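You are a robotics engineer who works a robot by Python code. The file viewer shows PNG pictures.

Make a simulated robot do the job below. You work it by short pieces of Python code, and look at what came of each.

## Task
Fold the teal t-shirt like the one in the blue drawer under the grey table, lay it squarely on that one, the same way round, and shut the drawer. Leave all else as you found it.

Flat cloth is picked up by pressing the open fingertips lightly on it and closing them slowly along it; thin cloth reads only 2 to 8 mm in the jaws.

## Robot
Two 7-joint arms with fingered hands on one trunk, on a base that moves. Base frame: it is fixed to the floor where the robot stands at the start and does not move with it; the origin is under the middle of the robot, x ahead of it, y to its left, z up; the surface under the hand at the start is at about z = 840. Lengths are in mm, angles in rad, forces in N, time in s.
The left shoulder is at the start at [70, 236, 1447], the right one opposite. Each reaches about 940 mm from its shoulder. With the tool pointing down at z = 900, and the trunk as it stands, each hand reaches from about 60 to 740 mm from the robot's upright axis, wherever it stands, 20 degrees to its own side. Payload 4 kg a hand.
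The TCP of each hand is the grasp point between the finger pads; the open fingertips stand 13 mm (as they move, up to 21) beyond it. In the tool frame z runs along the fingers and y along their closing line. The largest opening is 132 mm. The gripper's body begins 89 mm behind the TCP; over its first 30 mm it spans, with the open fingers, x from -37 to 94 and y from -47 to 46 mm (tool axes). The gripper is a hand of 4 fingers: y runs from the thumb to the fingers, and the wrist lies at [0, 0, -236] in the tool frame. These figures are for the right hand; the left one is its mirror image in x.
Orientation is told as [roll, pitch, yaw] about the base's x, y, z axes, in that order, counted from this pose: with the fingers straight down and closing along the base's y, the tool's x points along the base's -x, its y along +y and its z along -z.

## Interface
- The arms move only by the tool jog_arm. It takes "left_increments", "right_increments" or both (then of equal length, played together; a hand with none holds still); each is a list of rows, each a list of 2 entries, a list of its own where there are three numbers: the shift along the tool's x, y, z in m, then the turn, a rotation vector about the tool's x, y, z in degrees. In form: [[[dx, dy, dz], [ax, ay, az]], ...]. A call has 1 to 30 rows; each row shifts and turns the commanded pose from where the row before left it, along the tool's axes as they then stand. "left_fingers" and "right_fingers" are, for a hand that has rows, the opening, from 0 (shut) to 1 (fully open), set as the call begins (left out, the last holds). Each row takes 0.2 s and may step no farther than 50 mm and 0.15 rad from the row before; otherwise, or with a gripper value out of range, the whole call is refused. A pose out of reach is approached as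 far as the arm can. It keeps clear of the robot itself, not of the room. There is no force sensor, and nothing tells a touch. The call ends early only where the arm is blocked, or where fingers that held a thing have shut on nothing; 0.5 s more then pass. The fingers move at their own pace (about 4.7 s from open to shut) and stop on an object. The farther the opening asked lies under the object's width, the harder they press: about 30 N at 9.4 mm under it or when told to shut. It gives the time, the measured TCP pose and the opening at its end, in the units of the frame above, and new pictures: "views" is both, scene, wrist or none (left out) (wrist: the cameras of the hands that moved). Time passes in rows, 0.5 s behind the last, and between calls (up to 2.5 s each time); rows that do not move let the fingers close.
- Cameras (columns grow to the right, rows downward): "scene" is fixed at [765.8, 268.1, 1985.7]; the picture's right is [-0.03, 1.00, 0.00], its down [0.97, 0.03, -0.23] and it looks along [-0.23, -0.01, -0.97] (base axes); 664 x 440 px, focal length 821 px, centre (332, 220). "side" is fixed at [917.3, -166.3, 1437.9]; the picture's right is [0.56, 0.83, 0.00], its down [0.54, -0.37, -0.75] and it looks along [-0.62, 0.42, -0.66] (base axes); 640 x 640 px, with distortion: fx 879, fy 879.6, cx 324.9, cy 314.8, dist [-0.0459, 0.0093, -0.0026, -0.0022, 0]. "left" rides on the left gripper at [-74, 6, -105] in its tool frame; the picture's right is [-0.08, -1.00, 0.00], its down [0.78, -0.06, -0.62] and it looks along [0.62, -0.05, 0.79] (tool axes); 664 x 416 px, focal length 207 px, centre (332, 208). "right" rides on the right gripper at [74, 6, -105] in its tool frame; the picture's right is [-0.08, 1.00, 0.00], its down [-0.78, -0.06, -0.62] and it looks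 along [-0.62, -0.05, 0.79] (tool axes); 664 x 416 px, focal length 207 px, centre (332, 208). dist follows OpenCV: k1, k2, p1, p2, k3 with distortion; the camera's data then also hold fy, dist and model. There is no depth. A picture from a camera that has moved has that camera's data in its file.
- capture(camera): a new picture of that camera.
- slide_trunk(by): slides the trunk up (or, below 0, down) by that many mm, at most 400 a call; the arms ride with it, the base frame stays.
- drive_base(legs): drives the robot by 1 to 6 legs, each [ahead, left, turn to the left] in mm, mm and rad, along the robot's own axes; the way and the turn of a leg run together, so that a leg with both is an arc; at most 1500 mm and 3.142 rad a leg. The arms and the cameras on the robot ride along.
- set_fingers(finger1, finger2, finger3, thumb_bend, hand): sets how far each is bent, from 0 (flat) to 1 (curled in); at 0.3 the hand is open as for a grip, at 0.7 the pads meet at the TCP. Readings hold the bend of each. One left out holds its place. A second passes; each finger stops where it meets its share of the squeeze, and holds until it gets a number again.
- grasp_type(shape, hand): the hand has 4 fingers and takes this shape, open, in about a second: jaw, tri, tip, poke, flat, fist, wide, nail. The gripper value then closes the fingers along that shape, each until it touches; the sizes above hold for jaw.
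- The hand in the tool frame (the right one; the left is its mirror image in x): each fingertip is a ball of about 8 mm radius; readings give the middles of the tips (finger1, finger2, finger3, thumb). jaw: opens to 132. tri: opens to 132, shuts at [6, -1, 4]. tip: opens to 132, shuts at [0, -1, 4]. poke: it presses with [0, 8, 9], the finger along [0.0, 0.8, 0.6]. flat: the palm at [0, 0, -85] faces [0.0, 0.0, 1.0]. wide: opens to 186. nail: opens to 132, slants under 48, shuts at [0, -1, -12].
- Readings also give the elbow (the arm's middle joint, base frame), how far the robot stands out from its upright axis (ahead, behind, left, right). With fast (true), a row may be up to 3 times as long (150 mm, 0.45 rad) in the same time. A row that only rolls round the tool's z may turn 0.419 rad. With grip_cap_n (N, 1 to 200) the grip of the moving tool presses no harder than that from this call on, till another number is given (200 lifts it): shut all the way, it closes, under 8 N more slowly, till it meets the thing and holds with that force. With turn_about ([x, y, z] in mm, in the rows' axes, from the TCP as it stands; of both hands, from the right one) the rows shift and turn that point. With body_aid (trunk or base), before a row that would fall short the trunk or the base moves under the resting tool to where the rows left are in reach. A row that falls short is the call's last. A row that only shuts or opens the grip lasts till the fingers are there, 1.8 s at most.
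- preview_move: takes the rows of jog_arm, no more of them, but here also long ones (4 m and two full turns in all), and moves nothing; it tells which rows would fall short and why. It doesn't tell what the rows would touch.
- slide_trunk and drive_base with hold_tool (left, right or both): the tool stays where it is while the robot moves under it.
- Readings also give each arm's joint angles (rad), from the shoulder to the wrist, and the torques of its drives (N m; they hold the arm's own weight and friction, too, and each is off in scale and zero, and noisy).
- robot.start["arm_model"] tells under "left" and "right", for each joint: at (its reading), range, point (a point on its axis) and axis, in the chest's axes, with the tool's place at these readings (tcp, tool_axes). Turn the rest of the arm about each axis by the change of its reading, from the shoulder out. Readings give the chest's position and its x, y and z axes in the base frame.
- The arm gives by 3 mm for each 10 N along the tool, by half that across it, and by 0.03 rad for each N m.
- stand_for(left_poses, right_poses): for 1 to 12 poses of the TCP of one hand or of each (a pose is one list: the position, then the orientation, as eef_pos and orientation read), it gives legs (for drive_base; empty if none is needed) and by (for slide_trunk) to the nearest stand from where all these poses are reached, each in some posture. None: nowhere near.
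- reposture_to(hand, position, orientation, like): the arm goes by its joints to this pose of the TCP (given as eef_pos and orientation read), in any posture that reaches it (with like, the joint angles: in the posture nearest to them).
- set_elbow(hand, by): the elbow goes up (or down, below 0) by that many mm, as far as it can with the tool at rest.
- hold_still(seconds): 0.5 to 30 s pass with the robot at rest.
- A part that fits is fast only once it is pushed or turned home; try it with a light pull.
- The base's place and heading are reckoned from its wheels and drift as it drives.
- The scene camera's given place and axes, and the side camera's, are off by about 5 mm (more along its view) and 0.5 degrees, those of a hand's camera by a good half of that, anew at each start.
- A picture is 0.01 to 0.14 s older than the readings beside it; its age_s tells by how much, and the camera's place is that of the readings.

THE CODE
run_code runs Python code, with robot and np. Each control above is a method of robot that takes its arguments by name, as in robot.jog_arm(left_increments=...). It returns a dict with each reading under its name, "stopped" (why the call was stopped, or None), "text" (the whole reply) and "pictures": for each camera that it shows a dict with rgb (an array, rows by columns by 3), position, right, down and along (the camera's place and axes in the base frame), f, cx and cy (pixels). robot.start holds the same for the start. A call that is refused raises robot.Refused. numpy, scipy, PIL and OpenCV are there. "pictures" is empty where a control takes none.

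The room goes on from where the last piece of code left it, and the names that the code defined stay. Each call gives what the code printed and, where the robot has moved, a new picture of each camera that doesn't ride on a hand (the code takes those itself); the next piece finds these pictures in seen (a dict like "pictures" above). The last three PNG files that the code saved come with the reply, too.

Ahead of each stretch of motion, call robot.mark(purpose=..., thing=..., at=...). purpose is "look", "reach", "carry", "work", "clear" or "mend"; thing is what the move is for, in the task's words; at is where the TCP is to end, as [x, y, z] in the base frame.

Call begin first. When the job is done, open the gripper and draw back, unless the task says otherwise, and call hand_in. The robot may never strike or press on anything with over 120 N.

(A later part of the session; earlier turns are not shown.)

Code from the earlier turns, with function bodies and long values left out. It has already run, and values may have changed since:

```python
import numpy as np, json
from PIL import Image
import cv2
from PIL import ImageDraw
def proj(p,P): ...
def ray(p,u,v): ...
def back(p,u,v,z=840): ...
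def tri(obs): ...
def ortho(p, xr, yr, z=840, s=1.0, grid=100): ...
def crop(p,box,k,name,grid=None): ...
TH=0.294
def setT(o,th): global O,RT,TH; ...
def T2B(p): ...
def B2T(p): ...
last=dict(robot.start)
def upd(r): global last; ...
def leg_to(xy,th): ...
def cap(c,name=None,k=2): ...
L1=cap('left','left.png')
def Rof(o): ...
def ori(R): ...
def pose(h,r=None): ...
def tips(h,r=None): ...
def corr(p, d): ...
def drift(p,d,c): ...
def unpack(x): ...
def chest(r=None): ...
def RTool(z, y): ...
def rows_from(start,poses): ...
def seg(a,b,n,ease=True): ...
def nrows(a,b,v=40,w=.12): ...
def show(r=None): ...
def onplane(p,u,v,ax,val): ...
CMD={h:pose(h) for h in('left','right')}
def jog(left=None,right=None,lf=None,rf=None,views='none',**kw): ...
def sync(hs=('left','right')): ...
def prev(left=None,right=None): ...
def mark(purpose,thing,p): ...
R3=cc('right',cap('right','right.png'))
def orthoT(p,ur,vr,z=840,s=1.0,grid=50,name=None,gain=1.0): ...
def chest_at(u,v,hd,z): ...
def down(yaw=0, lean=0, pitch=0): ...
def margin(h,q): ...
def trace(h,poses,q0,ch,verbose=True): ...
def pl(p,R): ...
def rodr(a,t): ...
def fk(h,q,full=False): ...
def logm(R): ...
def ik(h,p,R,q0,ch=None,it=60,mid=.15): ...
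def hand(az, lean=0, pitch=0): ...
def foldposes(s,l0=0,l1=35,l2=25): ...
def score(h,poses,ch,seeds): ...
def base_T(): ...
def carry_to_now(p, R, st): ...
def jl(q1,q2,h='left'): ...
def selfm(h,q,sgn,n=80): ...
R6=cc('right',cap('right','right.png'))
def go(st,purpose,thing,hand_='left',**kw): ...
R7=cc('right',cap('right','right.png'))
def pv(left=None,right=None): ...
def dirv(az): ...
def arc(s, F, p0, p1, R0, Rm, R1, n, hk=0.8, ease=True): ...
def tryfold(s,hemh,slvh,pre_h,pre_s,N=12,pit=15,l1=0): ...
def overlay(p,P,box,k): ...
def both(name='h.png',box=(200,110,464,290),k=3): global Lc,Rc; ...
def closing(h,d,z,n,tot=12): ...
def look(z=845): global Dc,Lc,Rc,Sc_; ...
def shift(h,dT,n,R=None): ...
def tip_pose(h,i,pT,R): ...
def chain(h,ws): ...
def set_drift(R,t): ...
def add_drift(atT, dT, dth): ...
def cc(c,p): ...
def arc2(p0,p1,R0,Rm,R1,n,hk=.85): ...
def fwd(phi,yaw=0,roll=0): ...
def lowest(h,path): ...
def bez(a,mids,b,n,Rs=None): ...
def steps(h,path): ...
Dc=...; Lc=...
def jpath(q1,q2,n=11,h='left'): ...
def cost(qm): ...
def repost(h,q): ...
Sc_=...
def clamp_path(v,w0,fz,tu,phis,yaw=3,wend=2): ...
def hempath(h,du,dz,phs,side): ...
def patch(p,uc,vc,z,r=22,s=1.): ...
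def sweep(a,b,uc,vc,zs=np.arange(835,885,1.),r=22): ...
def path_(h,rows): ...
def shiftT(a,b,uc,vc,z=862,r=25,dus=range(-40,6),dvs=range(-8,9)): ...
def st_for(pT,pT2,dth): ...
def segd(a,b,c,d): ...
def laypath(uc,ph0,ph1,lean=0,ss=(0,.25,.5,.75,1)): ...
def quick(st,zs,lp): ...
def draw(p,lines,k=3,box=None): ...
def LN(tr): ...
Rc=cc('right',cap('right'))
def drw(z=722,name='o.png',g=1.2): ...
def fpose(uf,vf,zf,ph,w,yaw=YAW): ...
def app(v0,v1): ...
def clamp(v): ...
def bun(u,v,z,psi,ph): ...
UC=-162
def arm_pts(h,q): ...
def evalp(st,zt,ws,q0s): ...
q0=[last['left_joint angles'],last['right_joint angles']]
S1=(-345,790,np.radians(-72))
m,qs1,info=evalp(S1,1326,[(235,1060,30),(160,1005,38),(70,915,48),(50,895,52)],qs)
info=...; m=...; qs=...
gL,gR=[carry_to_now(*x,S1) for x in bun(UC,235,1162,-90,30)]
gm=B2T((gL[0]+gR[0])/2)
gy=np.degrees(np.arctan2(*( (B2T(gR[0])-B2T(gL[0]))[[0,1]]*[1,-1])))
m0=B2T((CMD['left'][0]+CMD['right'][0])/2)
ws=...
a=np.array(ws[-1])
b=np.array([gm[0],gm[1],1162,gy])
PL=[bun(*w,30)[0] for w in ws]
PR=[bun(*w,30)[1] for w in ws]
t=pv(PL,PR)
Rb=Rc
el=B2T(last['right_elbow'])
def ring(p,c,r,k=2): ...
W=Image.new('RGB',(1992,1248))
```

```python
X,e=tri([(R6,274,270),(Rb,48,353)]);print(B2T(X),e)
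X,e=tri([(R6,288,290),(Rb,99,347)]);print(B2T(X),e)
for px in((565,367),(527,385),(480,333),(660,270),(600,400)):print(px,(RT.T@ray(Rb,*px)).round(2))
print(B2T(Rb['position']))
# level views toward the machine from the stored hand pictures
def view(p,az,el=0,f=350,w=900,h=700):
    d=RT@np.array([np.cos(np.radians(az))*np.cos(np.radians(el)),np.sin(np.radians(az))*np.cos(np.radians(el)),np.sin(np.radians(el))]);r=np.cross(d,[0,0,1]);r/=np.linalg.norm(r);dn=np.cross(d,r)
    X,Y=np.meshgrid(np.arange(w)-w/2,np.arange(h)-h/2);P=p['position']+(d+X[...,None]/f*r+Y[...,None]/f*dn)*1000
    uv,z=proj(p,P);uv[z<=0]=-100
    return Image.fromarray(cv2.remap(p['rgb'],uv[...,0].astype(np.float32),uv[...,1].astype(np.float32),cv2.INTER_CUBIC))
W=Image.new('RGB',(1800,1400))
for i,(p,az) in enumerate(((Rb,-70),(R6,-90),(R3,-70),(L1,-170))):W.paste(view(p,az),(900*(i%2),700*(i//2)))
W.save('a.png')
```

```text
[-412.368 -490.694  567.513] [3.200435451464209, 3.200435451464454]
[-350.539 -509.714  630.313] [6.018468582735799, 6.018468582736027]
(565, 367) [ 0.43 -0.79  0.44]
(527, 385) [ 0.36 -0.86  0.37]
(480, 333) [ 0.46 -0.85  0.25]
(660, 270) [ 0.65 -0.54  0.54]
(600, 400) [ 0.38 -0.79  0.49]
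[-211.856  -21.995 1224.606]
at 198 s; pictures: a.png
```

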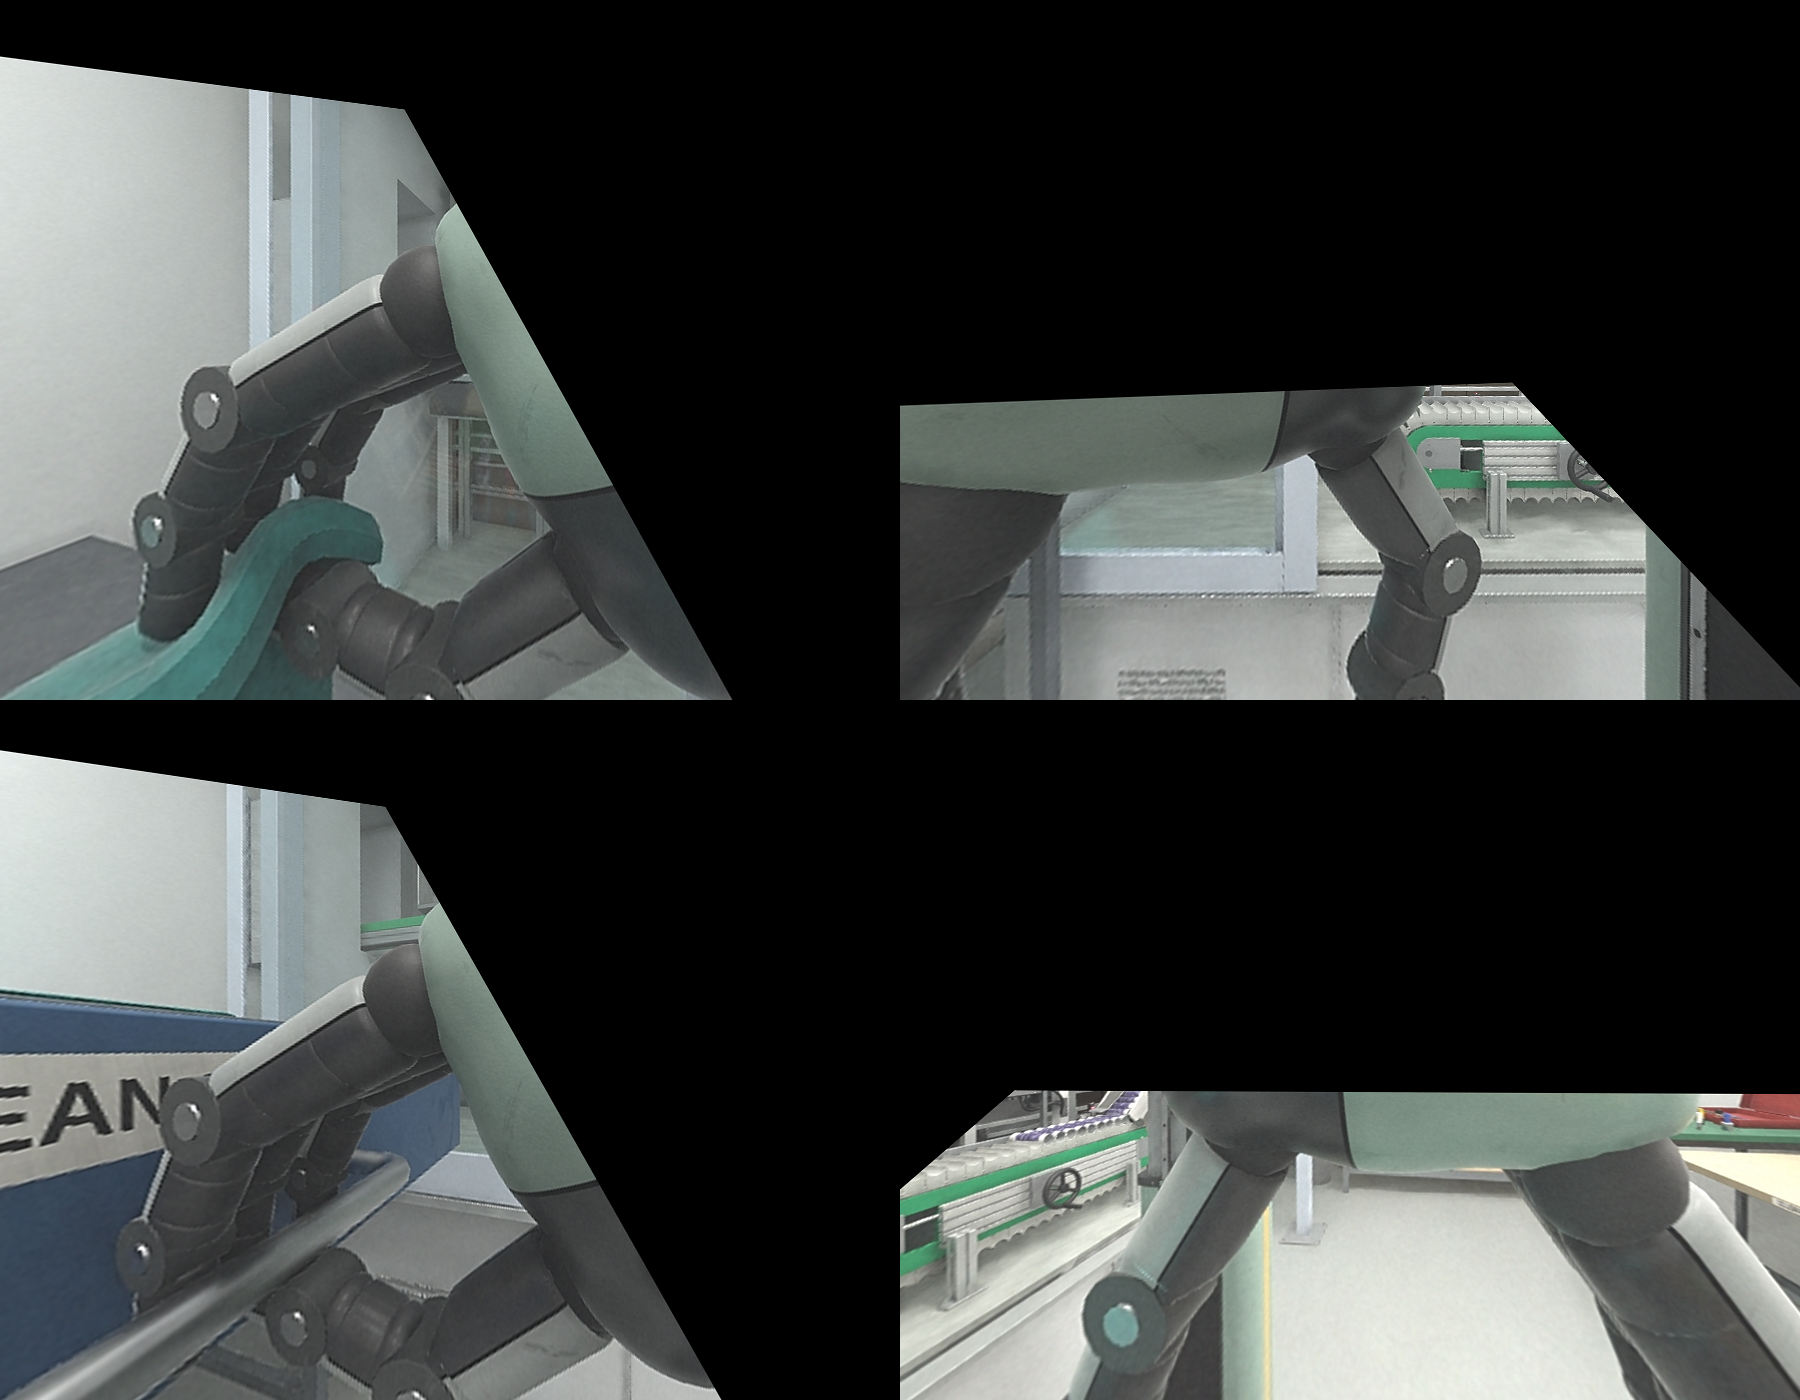

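```python
def bstate():
    a,b=B2T(pose('left')[0]),B2T(pose('right')[0]);d=a-b
    return (a+b)/2,np.degrees(np.arctan2(-d[0],d[1])),np.linalg.norm(d)
m,psi,L_=bstate();print(m,psi,L_)
S1=st_for(m[:2],(UC,240),np.radians(-90-psi));print(S1,np.degrees(S1[2]))
# path of the right elbow and of the bundle along the arc
lg=leg_to(T2B([S1[0],S1[1],0]),TH+S1[2]);u0,v0,hd0=base_T()
for s in(0,.05,.1,.25,.5,.75,1):
    w=lg[2]*s;V=np.array([[np.sin(w),-(1-np.cos(w))],[1-np.cos(w),np.sin(w)]])/lg[2];d=V@np.array(lg[:2]);R2=lambda a:np.array([[np.cos(a),-np.sin(a)],[np.sin(a),np.cos(a)]])
    b=np.array([u0,v0])+R2(hd0)@d;f=lambda p:(b+R2(w)@(np.array(p[:2])-[u0,v0])).round(0)
    print(s,b.round(0),'Rel',f(B2T(last['right_elbow'])),'Lel',f(B2T(last['left_elbow'])),'mid',f(m))
go(S1,'carry','teal t-shirt (turn it so the collar lies to the left)');look(722);drw();print(bstate())
```

```text
[-100.208    1.356 1163.   ] -13.87718828754599 217.94292830922504
(np.float64(-304.94637814302376), np.float64(839.1998940051573), np.float64(-1.3275937002580254)) -76.06551593294093
0 [-716.    6.] Rel [-427. -446.] Lel [-501.  298.] mid [-100.    1.]
0.05 [-725.   56.] Rel [-467. -415.] Lel [-491.  333.] mid [-110.   10.]
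0.1 [-730.  105.] Rel [-504. -381.] Lel [-478.  366.] mid [-120.   19.]
0.25 [-726.  255.] Rel [-600. -266.] Lel [-428.  461.] mid [-145.   50.]
0.5 [-654.  494.] Rel [-705.  -40.] Lel [-305.  591.] mid [-172.  110.]
0.75 [-509.  696.] Rel [-731.  208.] Lel [-147.  674.] mid [-178.  176.]
1 [-305.  839.] Rel [-674.  450.] Lel [ 30. 700.] mid [-162.  240.]
[-203.41206816305953, 980.0244923889771, -1.3285937002580255]
t 204.1 stopped None base [-222.8, 801.2, -1.038] chest [-219.2, 794.4, 1426.3]
left T [ -50.2  242.9 1163.1] z [ 0.192 -0.843 -0.502] y [ 0.113 -0.489  0.865] w 0.0 q [0.377, 0.227, -0.763, 2.028, 0.969, -1.22, -0.218] elb [  28.  705. 1116.]
right T [-267.7  241.  1161.3] z [ 0.198 -0.847 -0.494] y [ 0.107 -0.482  0.869] w 0.0 q [0.916, 0.757, -1.388, 2.222, 0.171, -1.473, 1.286] elb [-674.  447. 1264.]
(np.float64(-310.44377278492044), np.float64(845.0442736649388), np.float64(-1.316))
(array([-158.933,  241.96 , 1162.2  ]), np.float64(-89.50151704535915), np.float64(217.4843672542925))
at 205 s; pictures: scene, side, h.png, o.png
```

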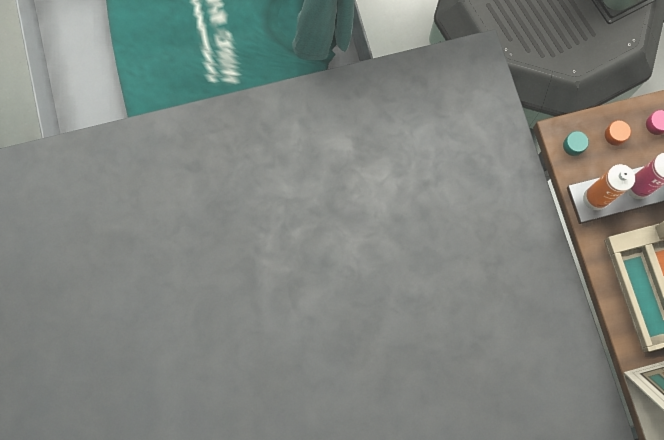

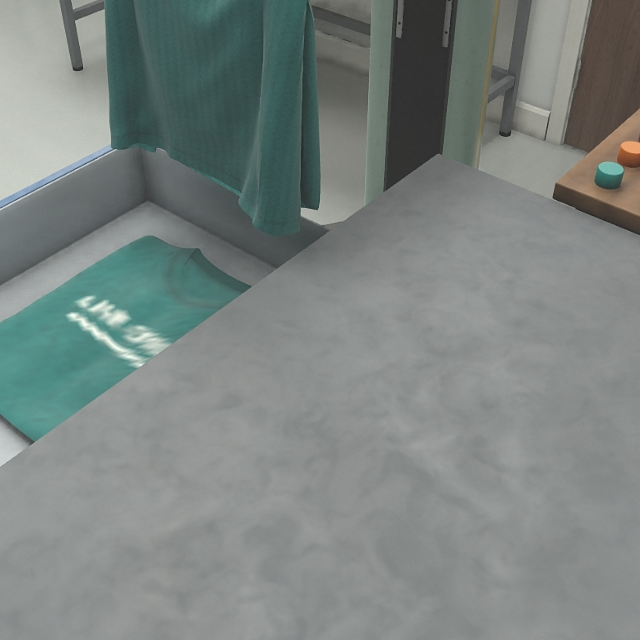

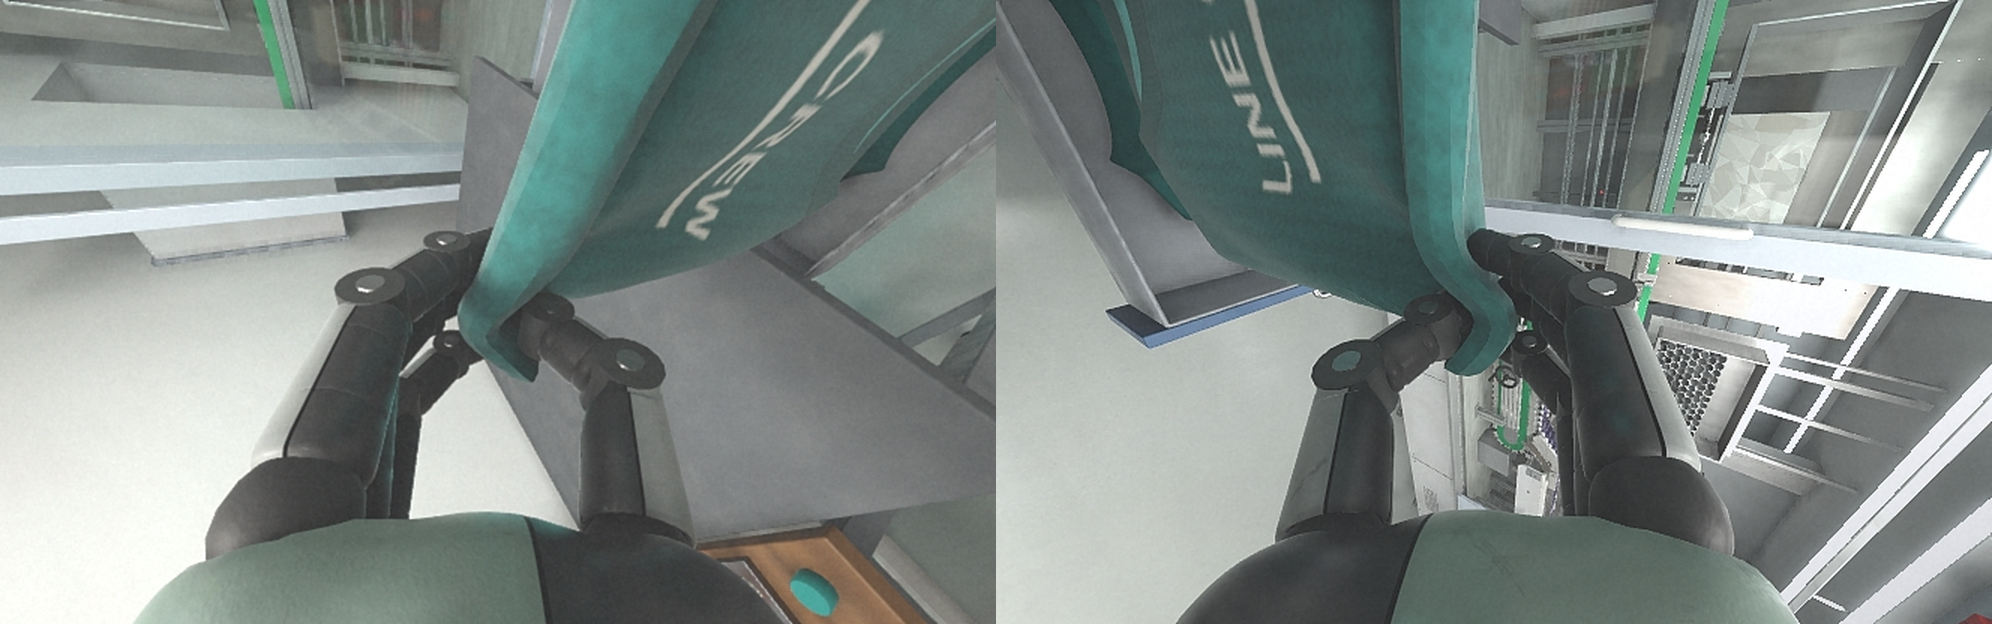

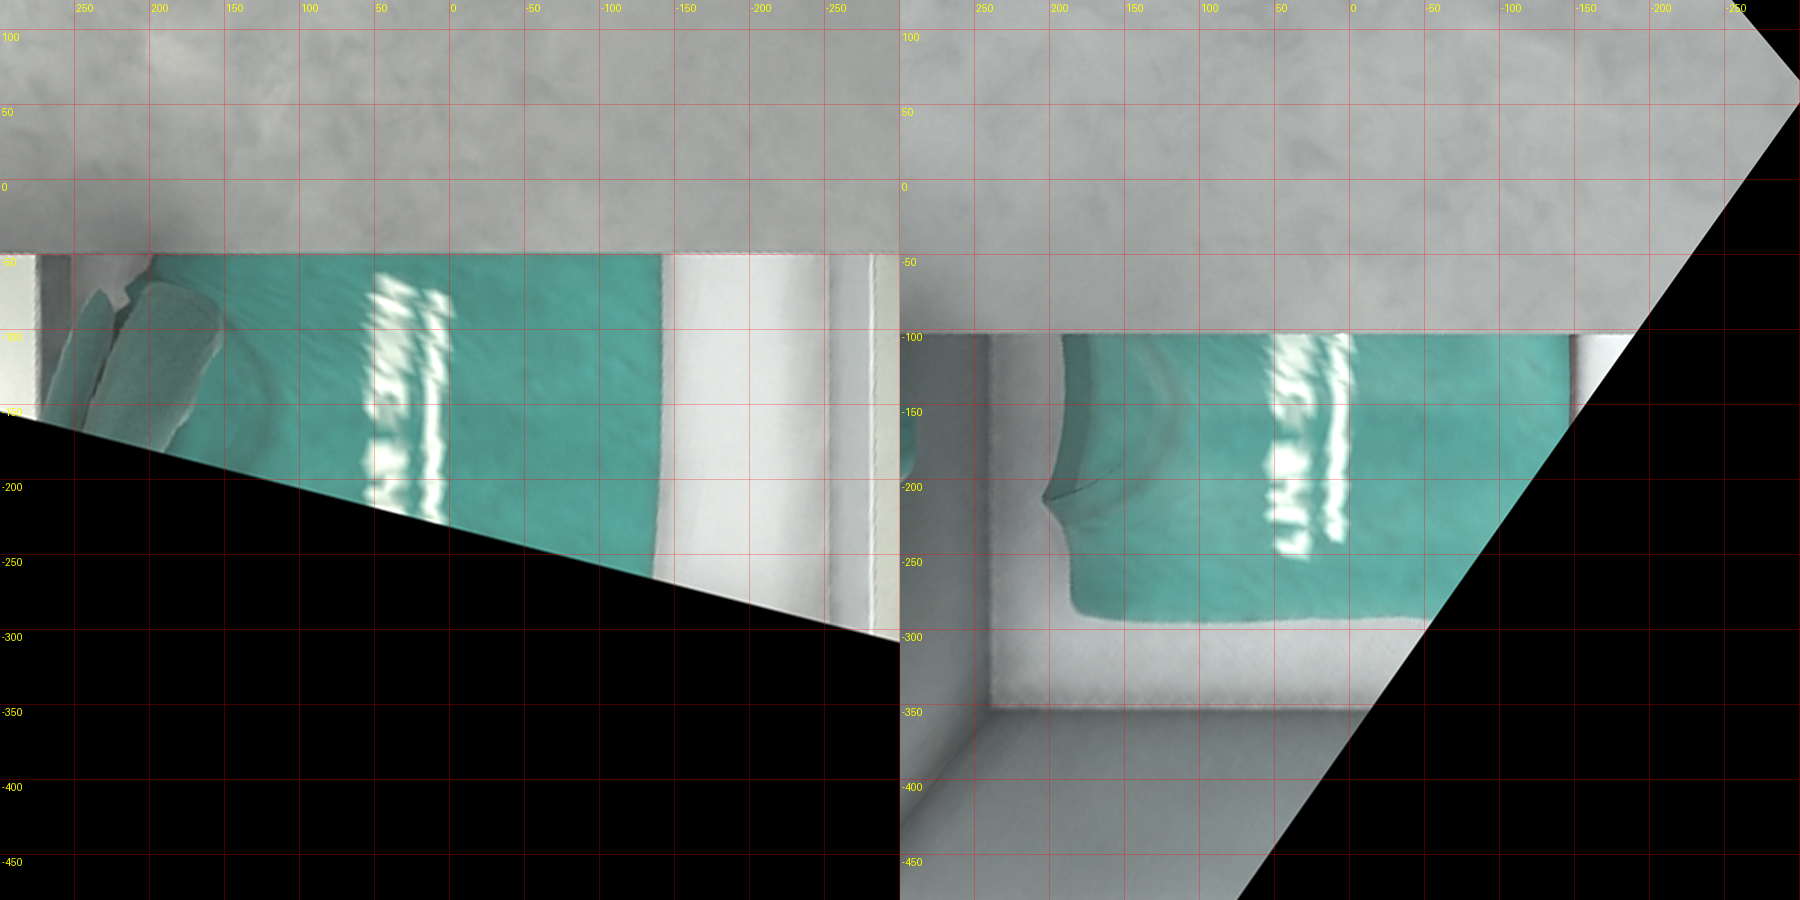

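```python
TR=380
def LN2():
    t=TR
    return [([0,-451,840],[0,451,840]),([0,451,840],[730,451,840]),([0,451,815],[0,-451,815]),
     ([-t,-275,810],[-t,275,810]),([-t,275,700],[-t,275,810]),([-t,255,805],[20,255,805]),([-t+15,255,705],[20,255,705]),([-t+15,255,705],[-t+15,-255,705]),([-t+15,255,705],[-t+15,255,805]),
     ([-79,216,710],[-79,216,716]),([-223,217,710],[-223,217,716]),([-300,190,715],[-300,-140,715]),([-300,190,715],[-240,196,715])]
a=draw(Lc,LN2(),3,(330,0,664,330));b=draw(Rc,LN2(),3,(0,0,334,330));W=Image.new('RGB',(2004,990));W.paste(a,(0,0));W.paste(b,(1002,0));W.save('h.png')
draw(Dc,LN2(),4,(60,60,380,340)).save('a.png');crop(Sc_,(260,0,400,90),10,'b.png',10);
```

```text
at 205 s; pictures: a.png, b.png
```

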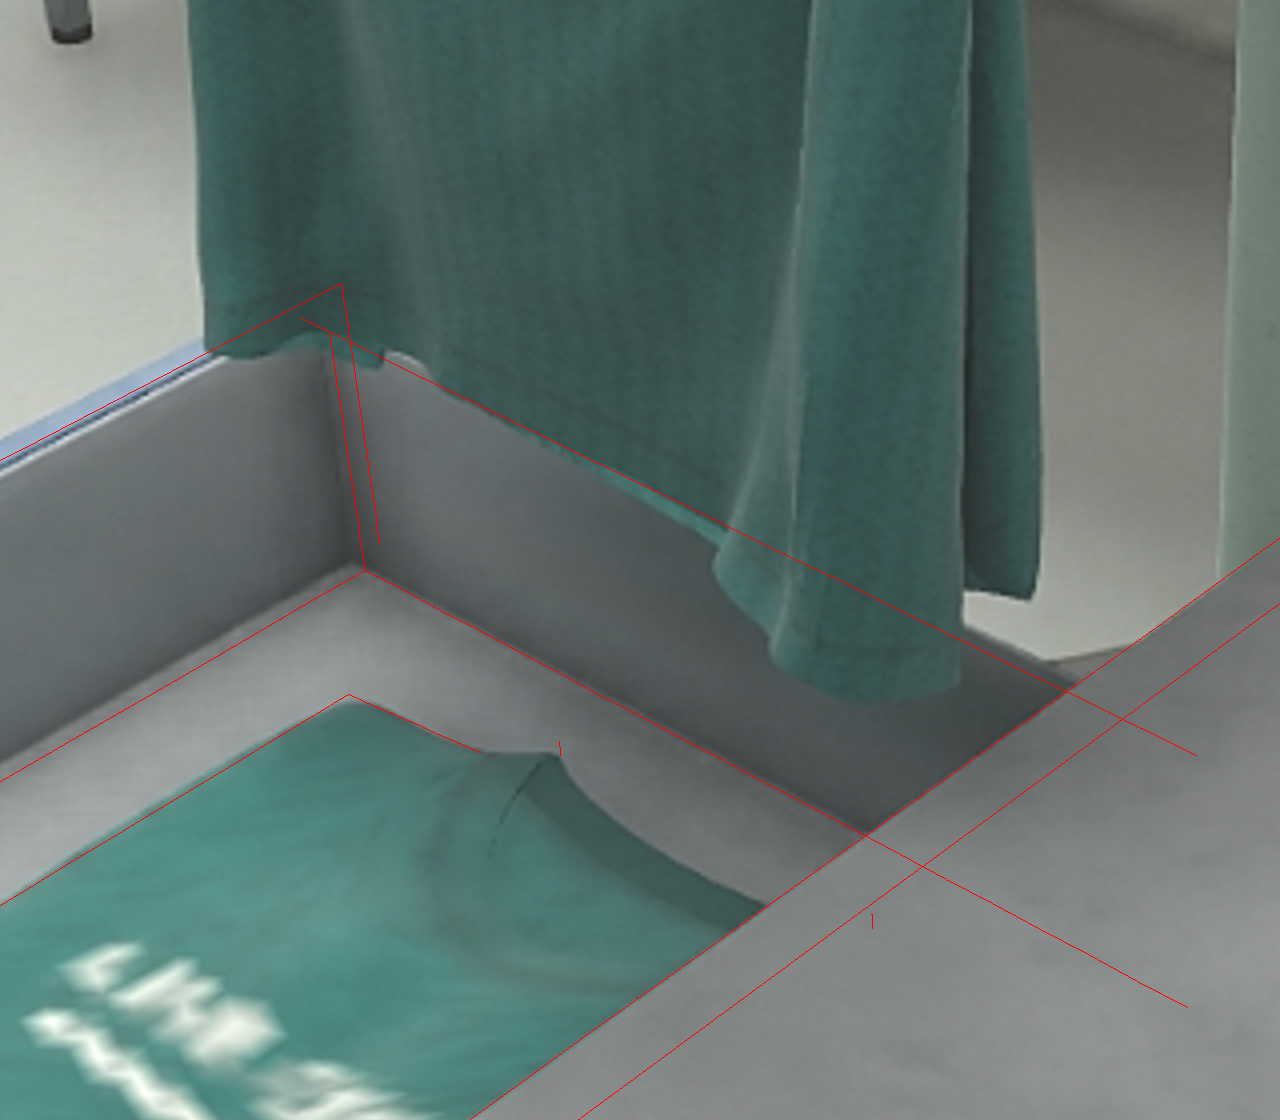

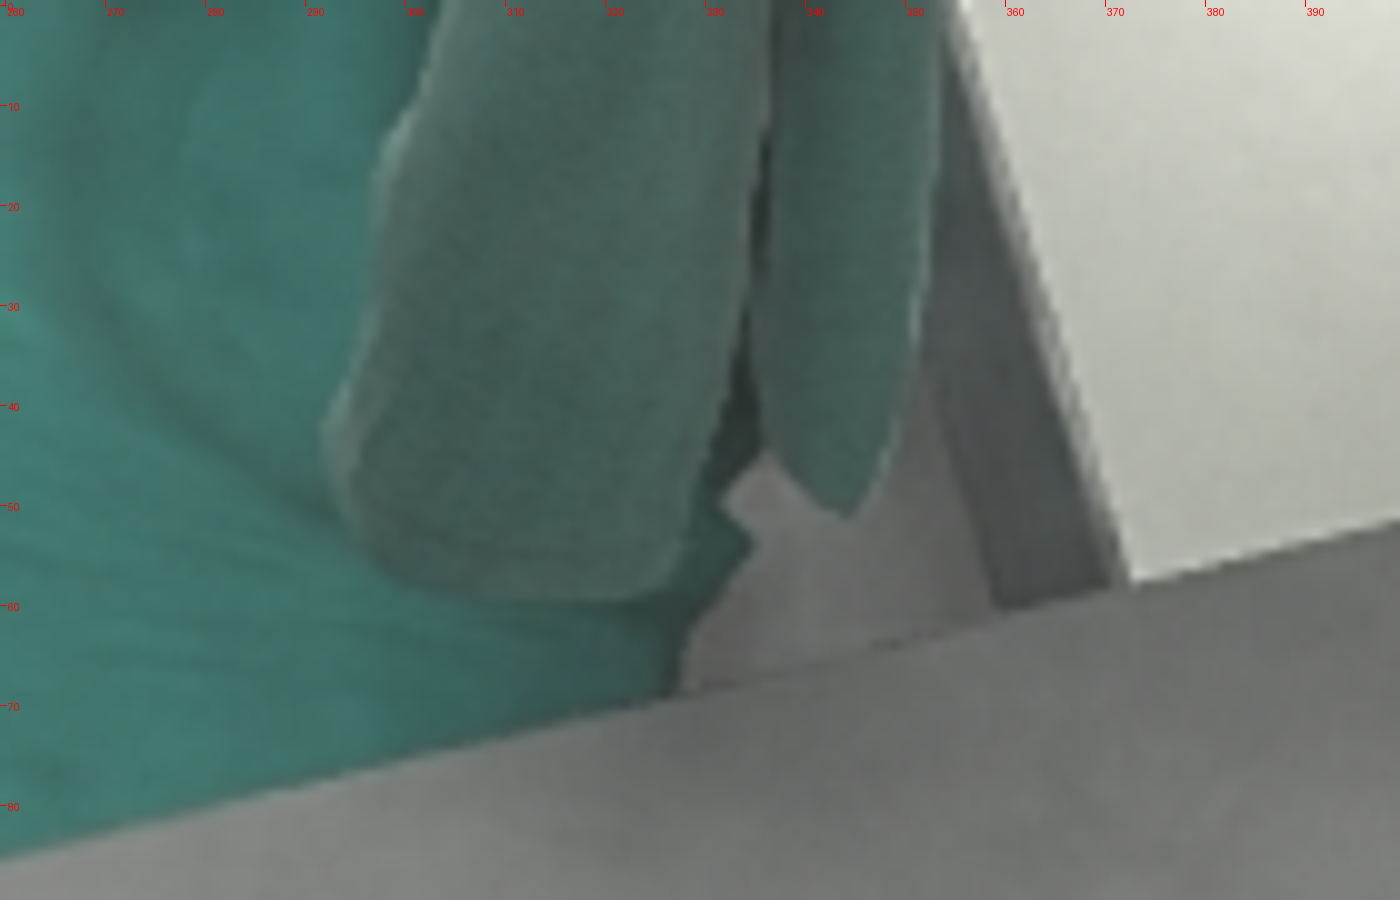

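```python
for nm,s_,d_ in(('shoulder far',(344,51),(318,209.5)),('hem far inner',(325,59),(299.5,231)),('hem far outer',(299,58),(256,228))):
    X,e=tri([(Sc_,*s_),(Dc,*d_)]);print(nm,B2T(X).round(0),np.round(e,1))
for d_ in((112,147),(155,151),(238,203)):print(d_,[B2T(onplane(Dc,*d_,2,z)).round(0) for z in(850,870)])
a=draw(Lc,LN2(),3,(330,0,664,330));b=draw(Rc,LN2(),3,(0,0,334,330));W=Image.new('RGB',(2004,990));W.paste(a,(0,0));W.paste(b,(1002,0));W.save('a.png')
W=Image.new('RGB',(1800,900))
W.paste(orthoT(Lc,(-200,250),(100,550),z=840,s=.5),(0,0));W.paste(orthoT(Rc,(-500,-50),(0,450),z=808,s=.5),(900,0));W.save('b.png')
```

```text
shoulder far [ -7. 211. 872.] [0.2 0.2]
hem far inner [ -9. 182. 857.] [1. 1.]
hem far outer [-21. 139. 875.] [10.8 10.8]
(112, 147) [array([-579.,  270.,  850.]), array([-557.,  243.,  870.])]
(155, 151) [array([-523.,  284.,  850.]), array([-503.,  256.,  870.])]
(238, 203) [array([-370.,  222.,  850.]), array([-355.,  196.,  870.])]
at 205 s; pictures: b.png
```

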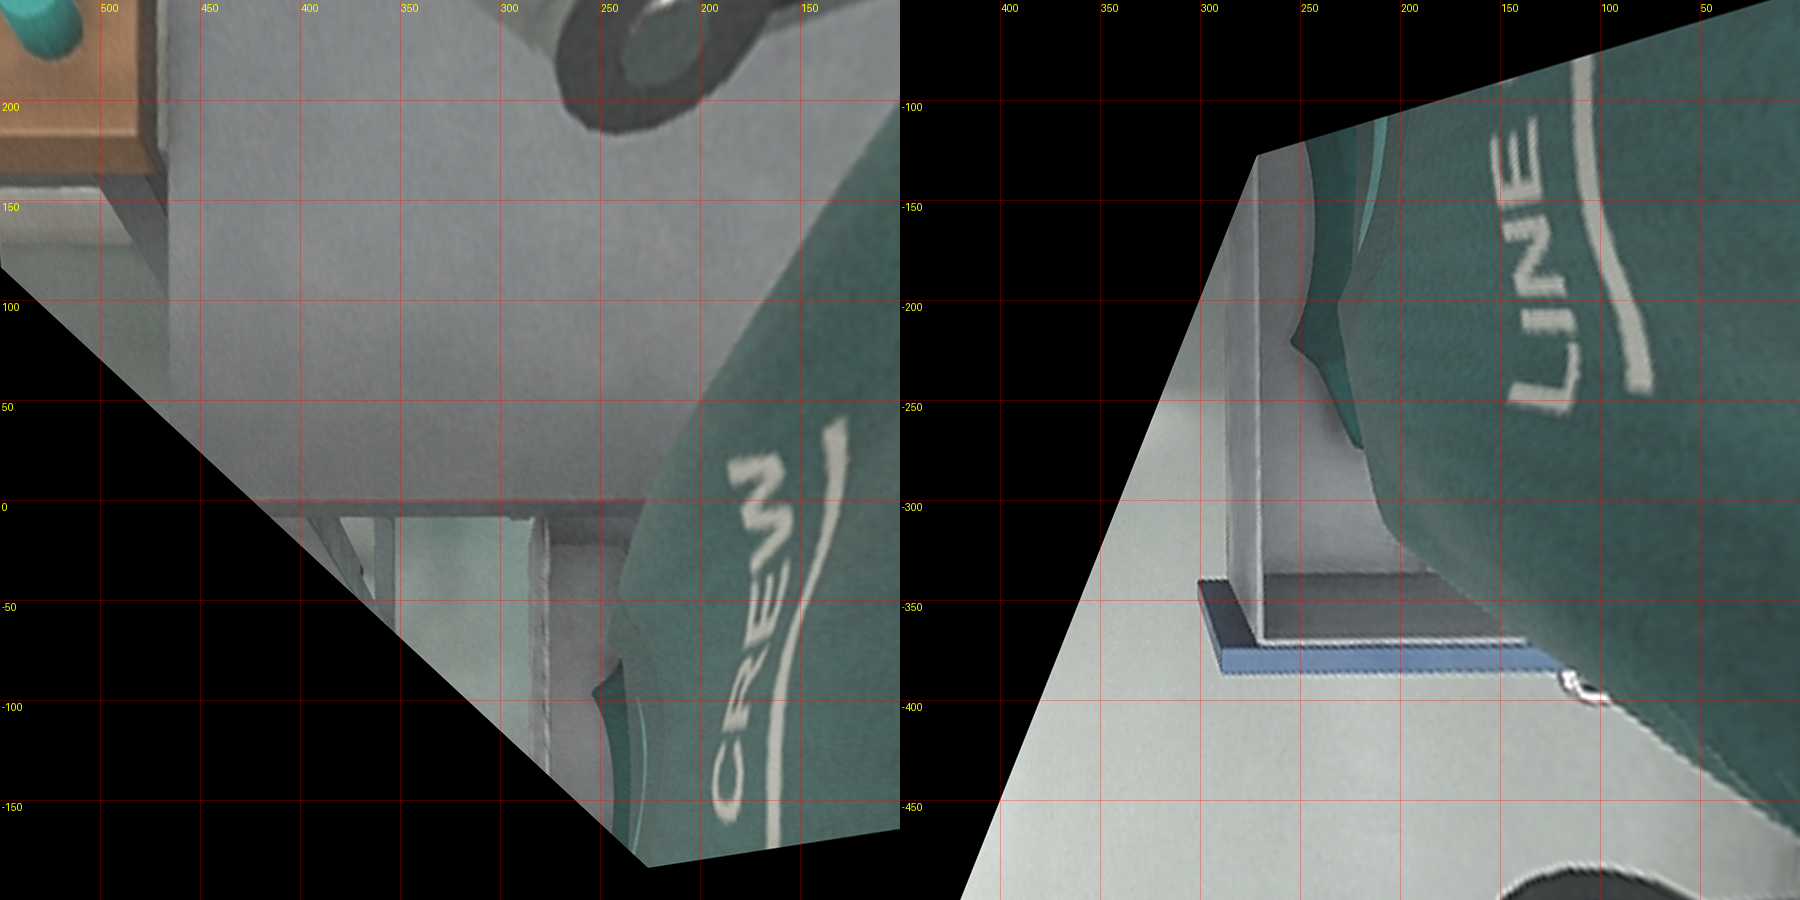

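```python
add_drift((-160,240),(0,-15),0.0);sync();print(bstate(),base_T())
mark('carry','teal t-shirt (lower it into the drawer)',CMD['left'][0]-[0,0,100])
upd(robot.slide_trunk(by=-100));sync();show();look(722)
HALF=108.6;UC=-163
ws=[(240,1060,30),(258,1054,30),(272,1044,30),(278,1032,30),(272,1023,30),(257,1017,31),(237,1012,32),(214,1007,33),(190,1001,34),(166,996,35),(144,990,36),(126,985,37)]
PL=[bun(UC,v,z,-90,ph)[0] for v,z,ph in ws];PR=[bun(UC,v,z,-90,ph)[1] for v,z,ph in ws]
print(steps('left',PL),steps('right',PR));t=pv(PL,PR);print(t)
_=trace('left',PL[::3],last['left_joint angles'],chest());_=trace('right',PR[::3],last['right_joint angles'],chest())
for nm,s_,d_ in():pass
draw(Dc,LN2(),4,(60,60,380,340)).save('o.png')
```

```text
(array([-158.933,  226.96 , 1162.2  ]), np.float64(-89.50151704535914), np.float64(217.48436725429258)) (np.float64(-310.44377278492055), np.float64(830.0442736649387), np.float64(-1.316))
t 207.0 stopped None base [-222.8, 801.2, -1.038] chest [-219.7, 794.7, 1326.3]
left T [ -50.6  228.4 1063.7] z [ 0.192 -0.843 -0.502] y [ 0.113 -0.489  0.865] w 0.0 q [0.379, 0.229, -0.764, 2.028, 0.969, -1.222, -0.216] elb [  29.  689. 1016.]
right T [-267.3  226.1 1061.5] z [ 0.199 -0.846 -0.494] y [ 0.108 -0.482  0.869] w 0.0 q [0.915, 0.756, -1.381, 2.22, 0.154, -1.473, 1.299] elb [-674.  432. 1164.]
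(np.float64(24.7), np.float64(0.017)) (np.float64(24.7), np.float64(0.021))
every row is in reach
   left [ -54.  240. 1060.] [ 0.44  0.4  -0.87  2.07  0.79 -1.27  0.12] err 0.0 0.0 m 0.44 elb [  83.  694. 1037.]
   left [ -54.  278. 1032.] [ 0.56  0.62 -1.18  2.15  0.87 -1.27  0.37] err 0.0 0.0 m 0.37 elb [ 148.  700. 1079.]
   left [ -54.  237. 1012.] [ 0.41  0.44 -0.89  2.    0.59 -1.2   0.36] err 0.0 0.0 m 0.52 elb [  94.  709. 1037.]
   left [-54. 166. 996.] [ 0.54  0.36 -0.81  1.74  0.15 -1.17  0.69] err 0.0 0.0 m 0.76 elb [  79.  659. 1053.]
   right [-272.  240. 1060.] [ 0.84  0.73 -1.24  2.24 -0.22 -1.52  1.57] err 0.0 0.0 m 0.27 elb [-671.  439. 1148.]
   right [-272.  278. 1032.] [ 0.97  0.73 -1.47  2.28 -0.38 -1.59  1.89] err 0.0 0.0 m 0.24 elb [-664.  421. 1171.]
   right [-272.  237. 1012.] [ 0.98  0.75 -1.5   2.16 -0.12 -1.45  1.67] err 0.0 0.0 m 0.35 elb [-672.  423. 1174.]
   right [-272.  166.  996.] [ 0.67  0.65 -1.04  1.95 -0.1  -1.27  1.29] err 0.0 0.0 m 0.56 elb [-656.  465. 1105.]
at 208 s; pictures: scene, side, h.png, o.png
```

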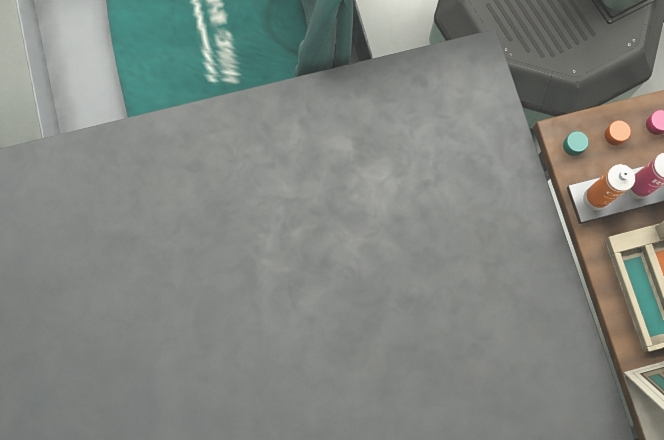

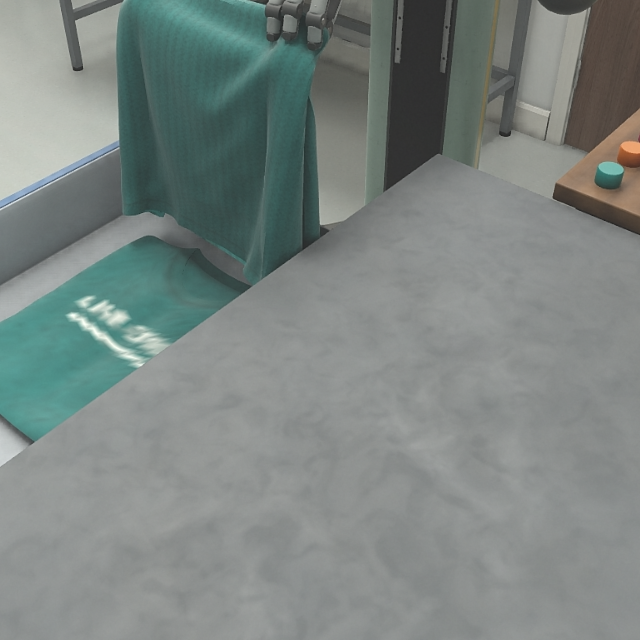

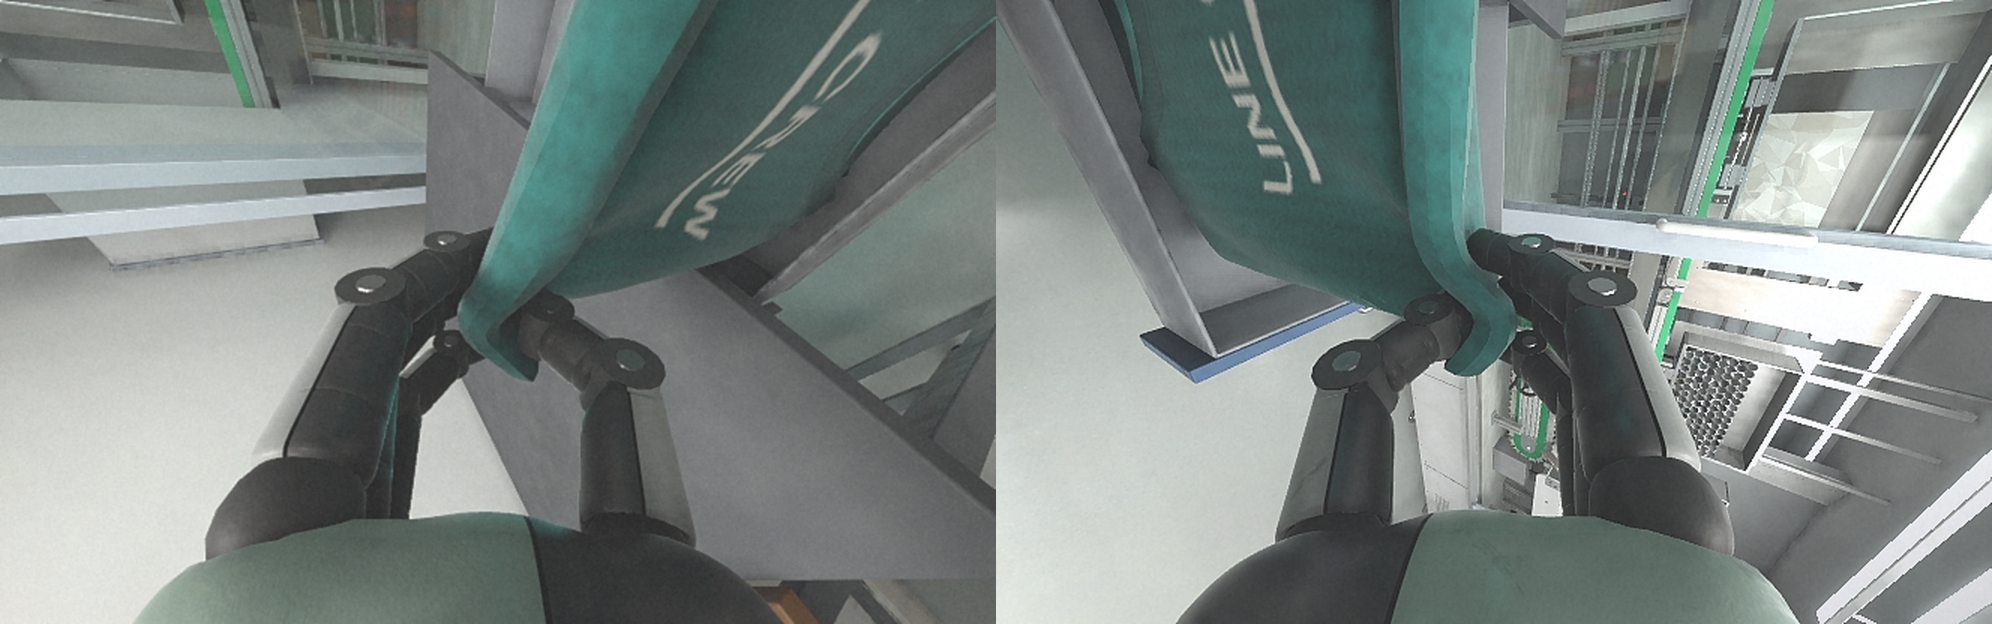

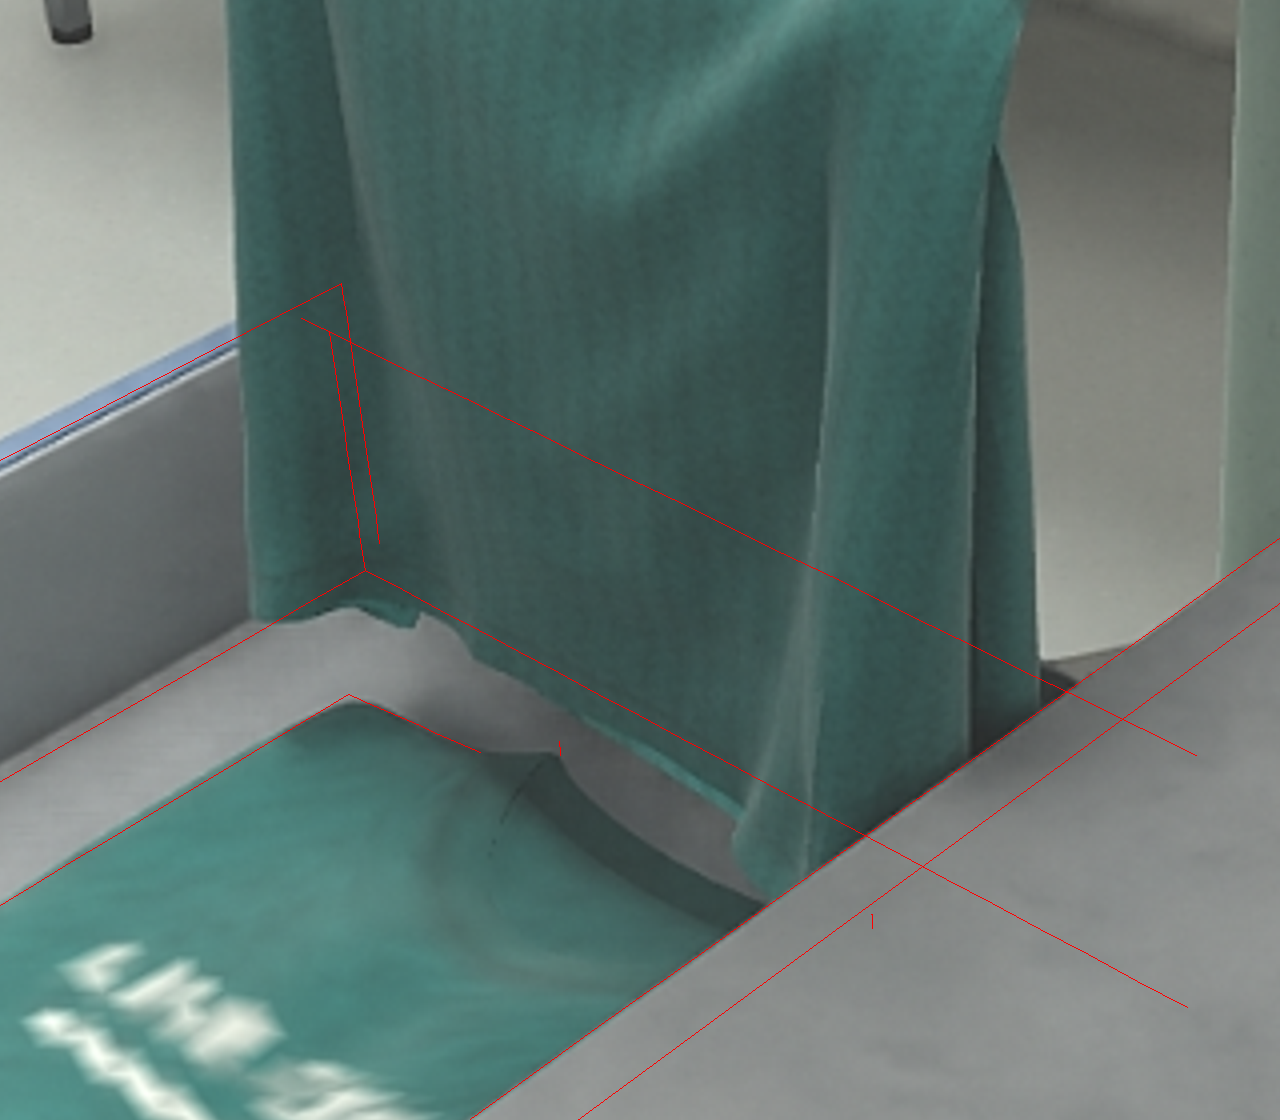

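```python
ws=[(235,1061,30),(248,1057,30),(261,1051,30),(271,1043,30),(276,1033,30),(272,1024,30),(259,1017,31),(240,1012,32),(218,1007,33),(195,1001,34),(172,995,35),(152,989,36),(136,983,37)]
PL=[bun(UC,v,z,-90,ph)[0] for v,z,ph in ws];PR=[bun(UC,v,z,-90,ph)[1] for v,z,ph in ws]
t=pv(PL,PR);print(t)
if 'every row' in t:
    mark('carry','teal t-shirt (set the collar end on the model)',PL[-1][0])
    jog(PL,PR);show();look(722)
    W=Image.new('RGB',(1800,900));W.paste(orthoT(Lc,(-380,70),(-100,350),z=725,s=.5,gain=1.3),(0,0));W.paste(orthoT(Rc,(-380,70),(-100,350),z=725,s=.5,gain=1.3),(900,0));W.save('o.png')
    draw(Dc,LN2(),4,(20,90,380,370)).save('a.png')
```

```text
every row is in reach
left err(T) [-1.3 -0.7 -0.4] rot [ 0.     0.001 -0.002]
right err(T) [-1.1  0.6 -1.9] rot [ 0.006 -0.004 -0.004]
t 210.9 stopped None base [-222.8, 801.3, -1.038] chest [-219.7, 793.8, 1326.1]
left T [-55.7 135.3 982.6] z [ 0.177 -0.78  -0.6  ] y [ 0.104 -0.592  0.8  ] w 0.0 q [0.421, 0.019, -0.534, 1.592, 0.466, -1.079, 0.014] elb [ -31.  654. 1020.]
right T [-272.7  136.6  981.1] z [ 0.179 -0.777 -0.603] y [ 0.099 -0.596  0.797] w 0.0 q [0.634, 0.6, -0.925, 1.857, -0.239, -1.211, 1.323] elb [-641.  469. 1095.]
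at 212 s; pictures: scene, side, h.png, o.png, a.png
```

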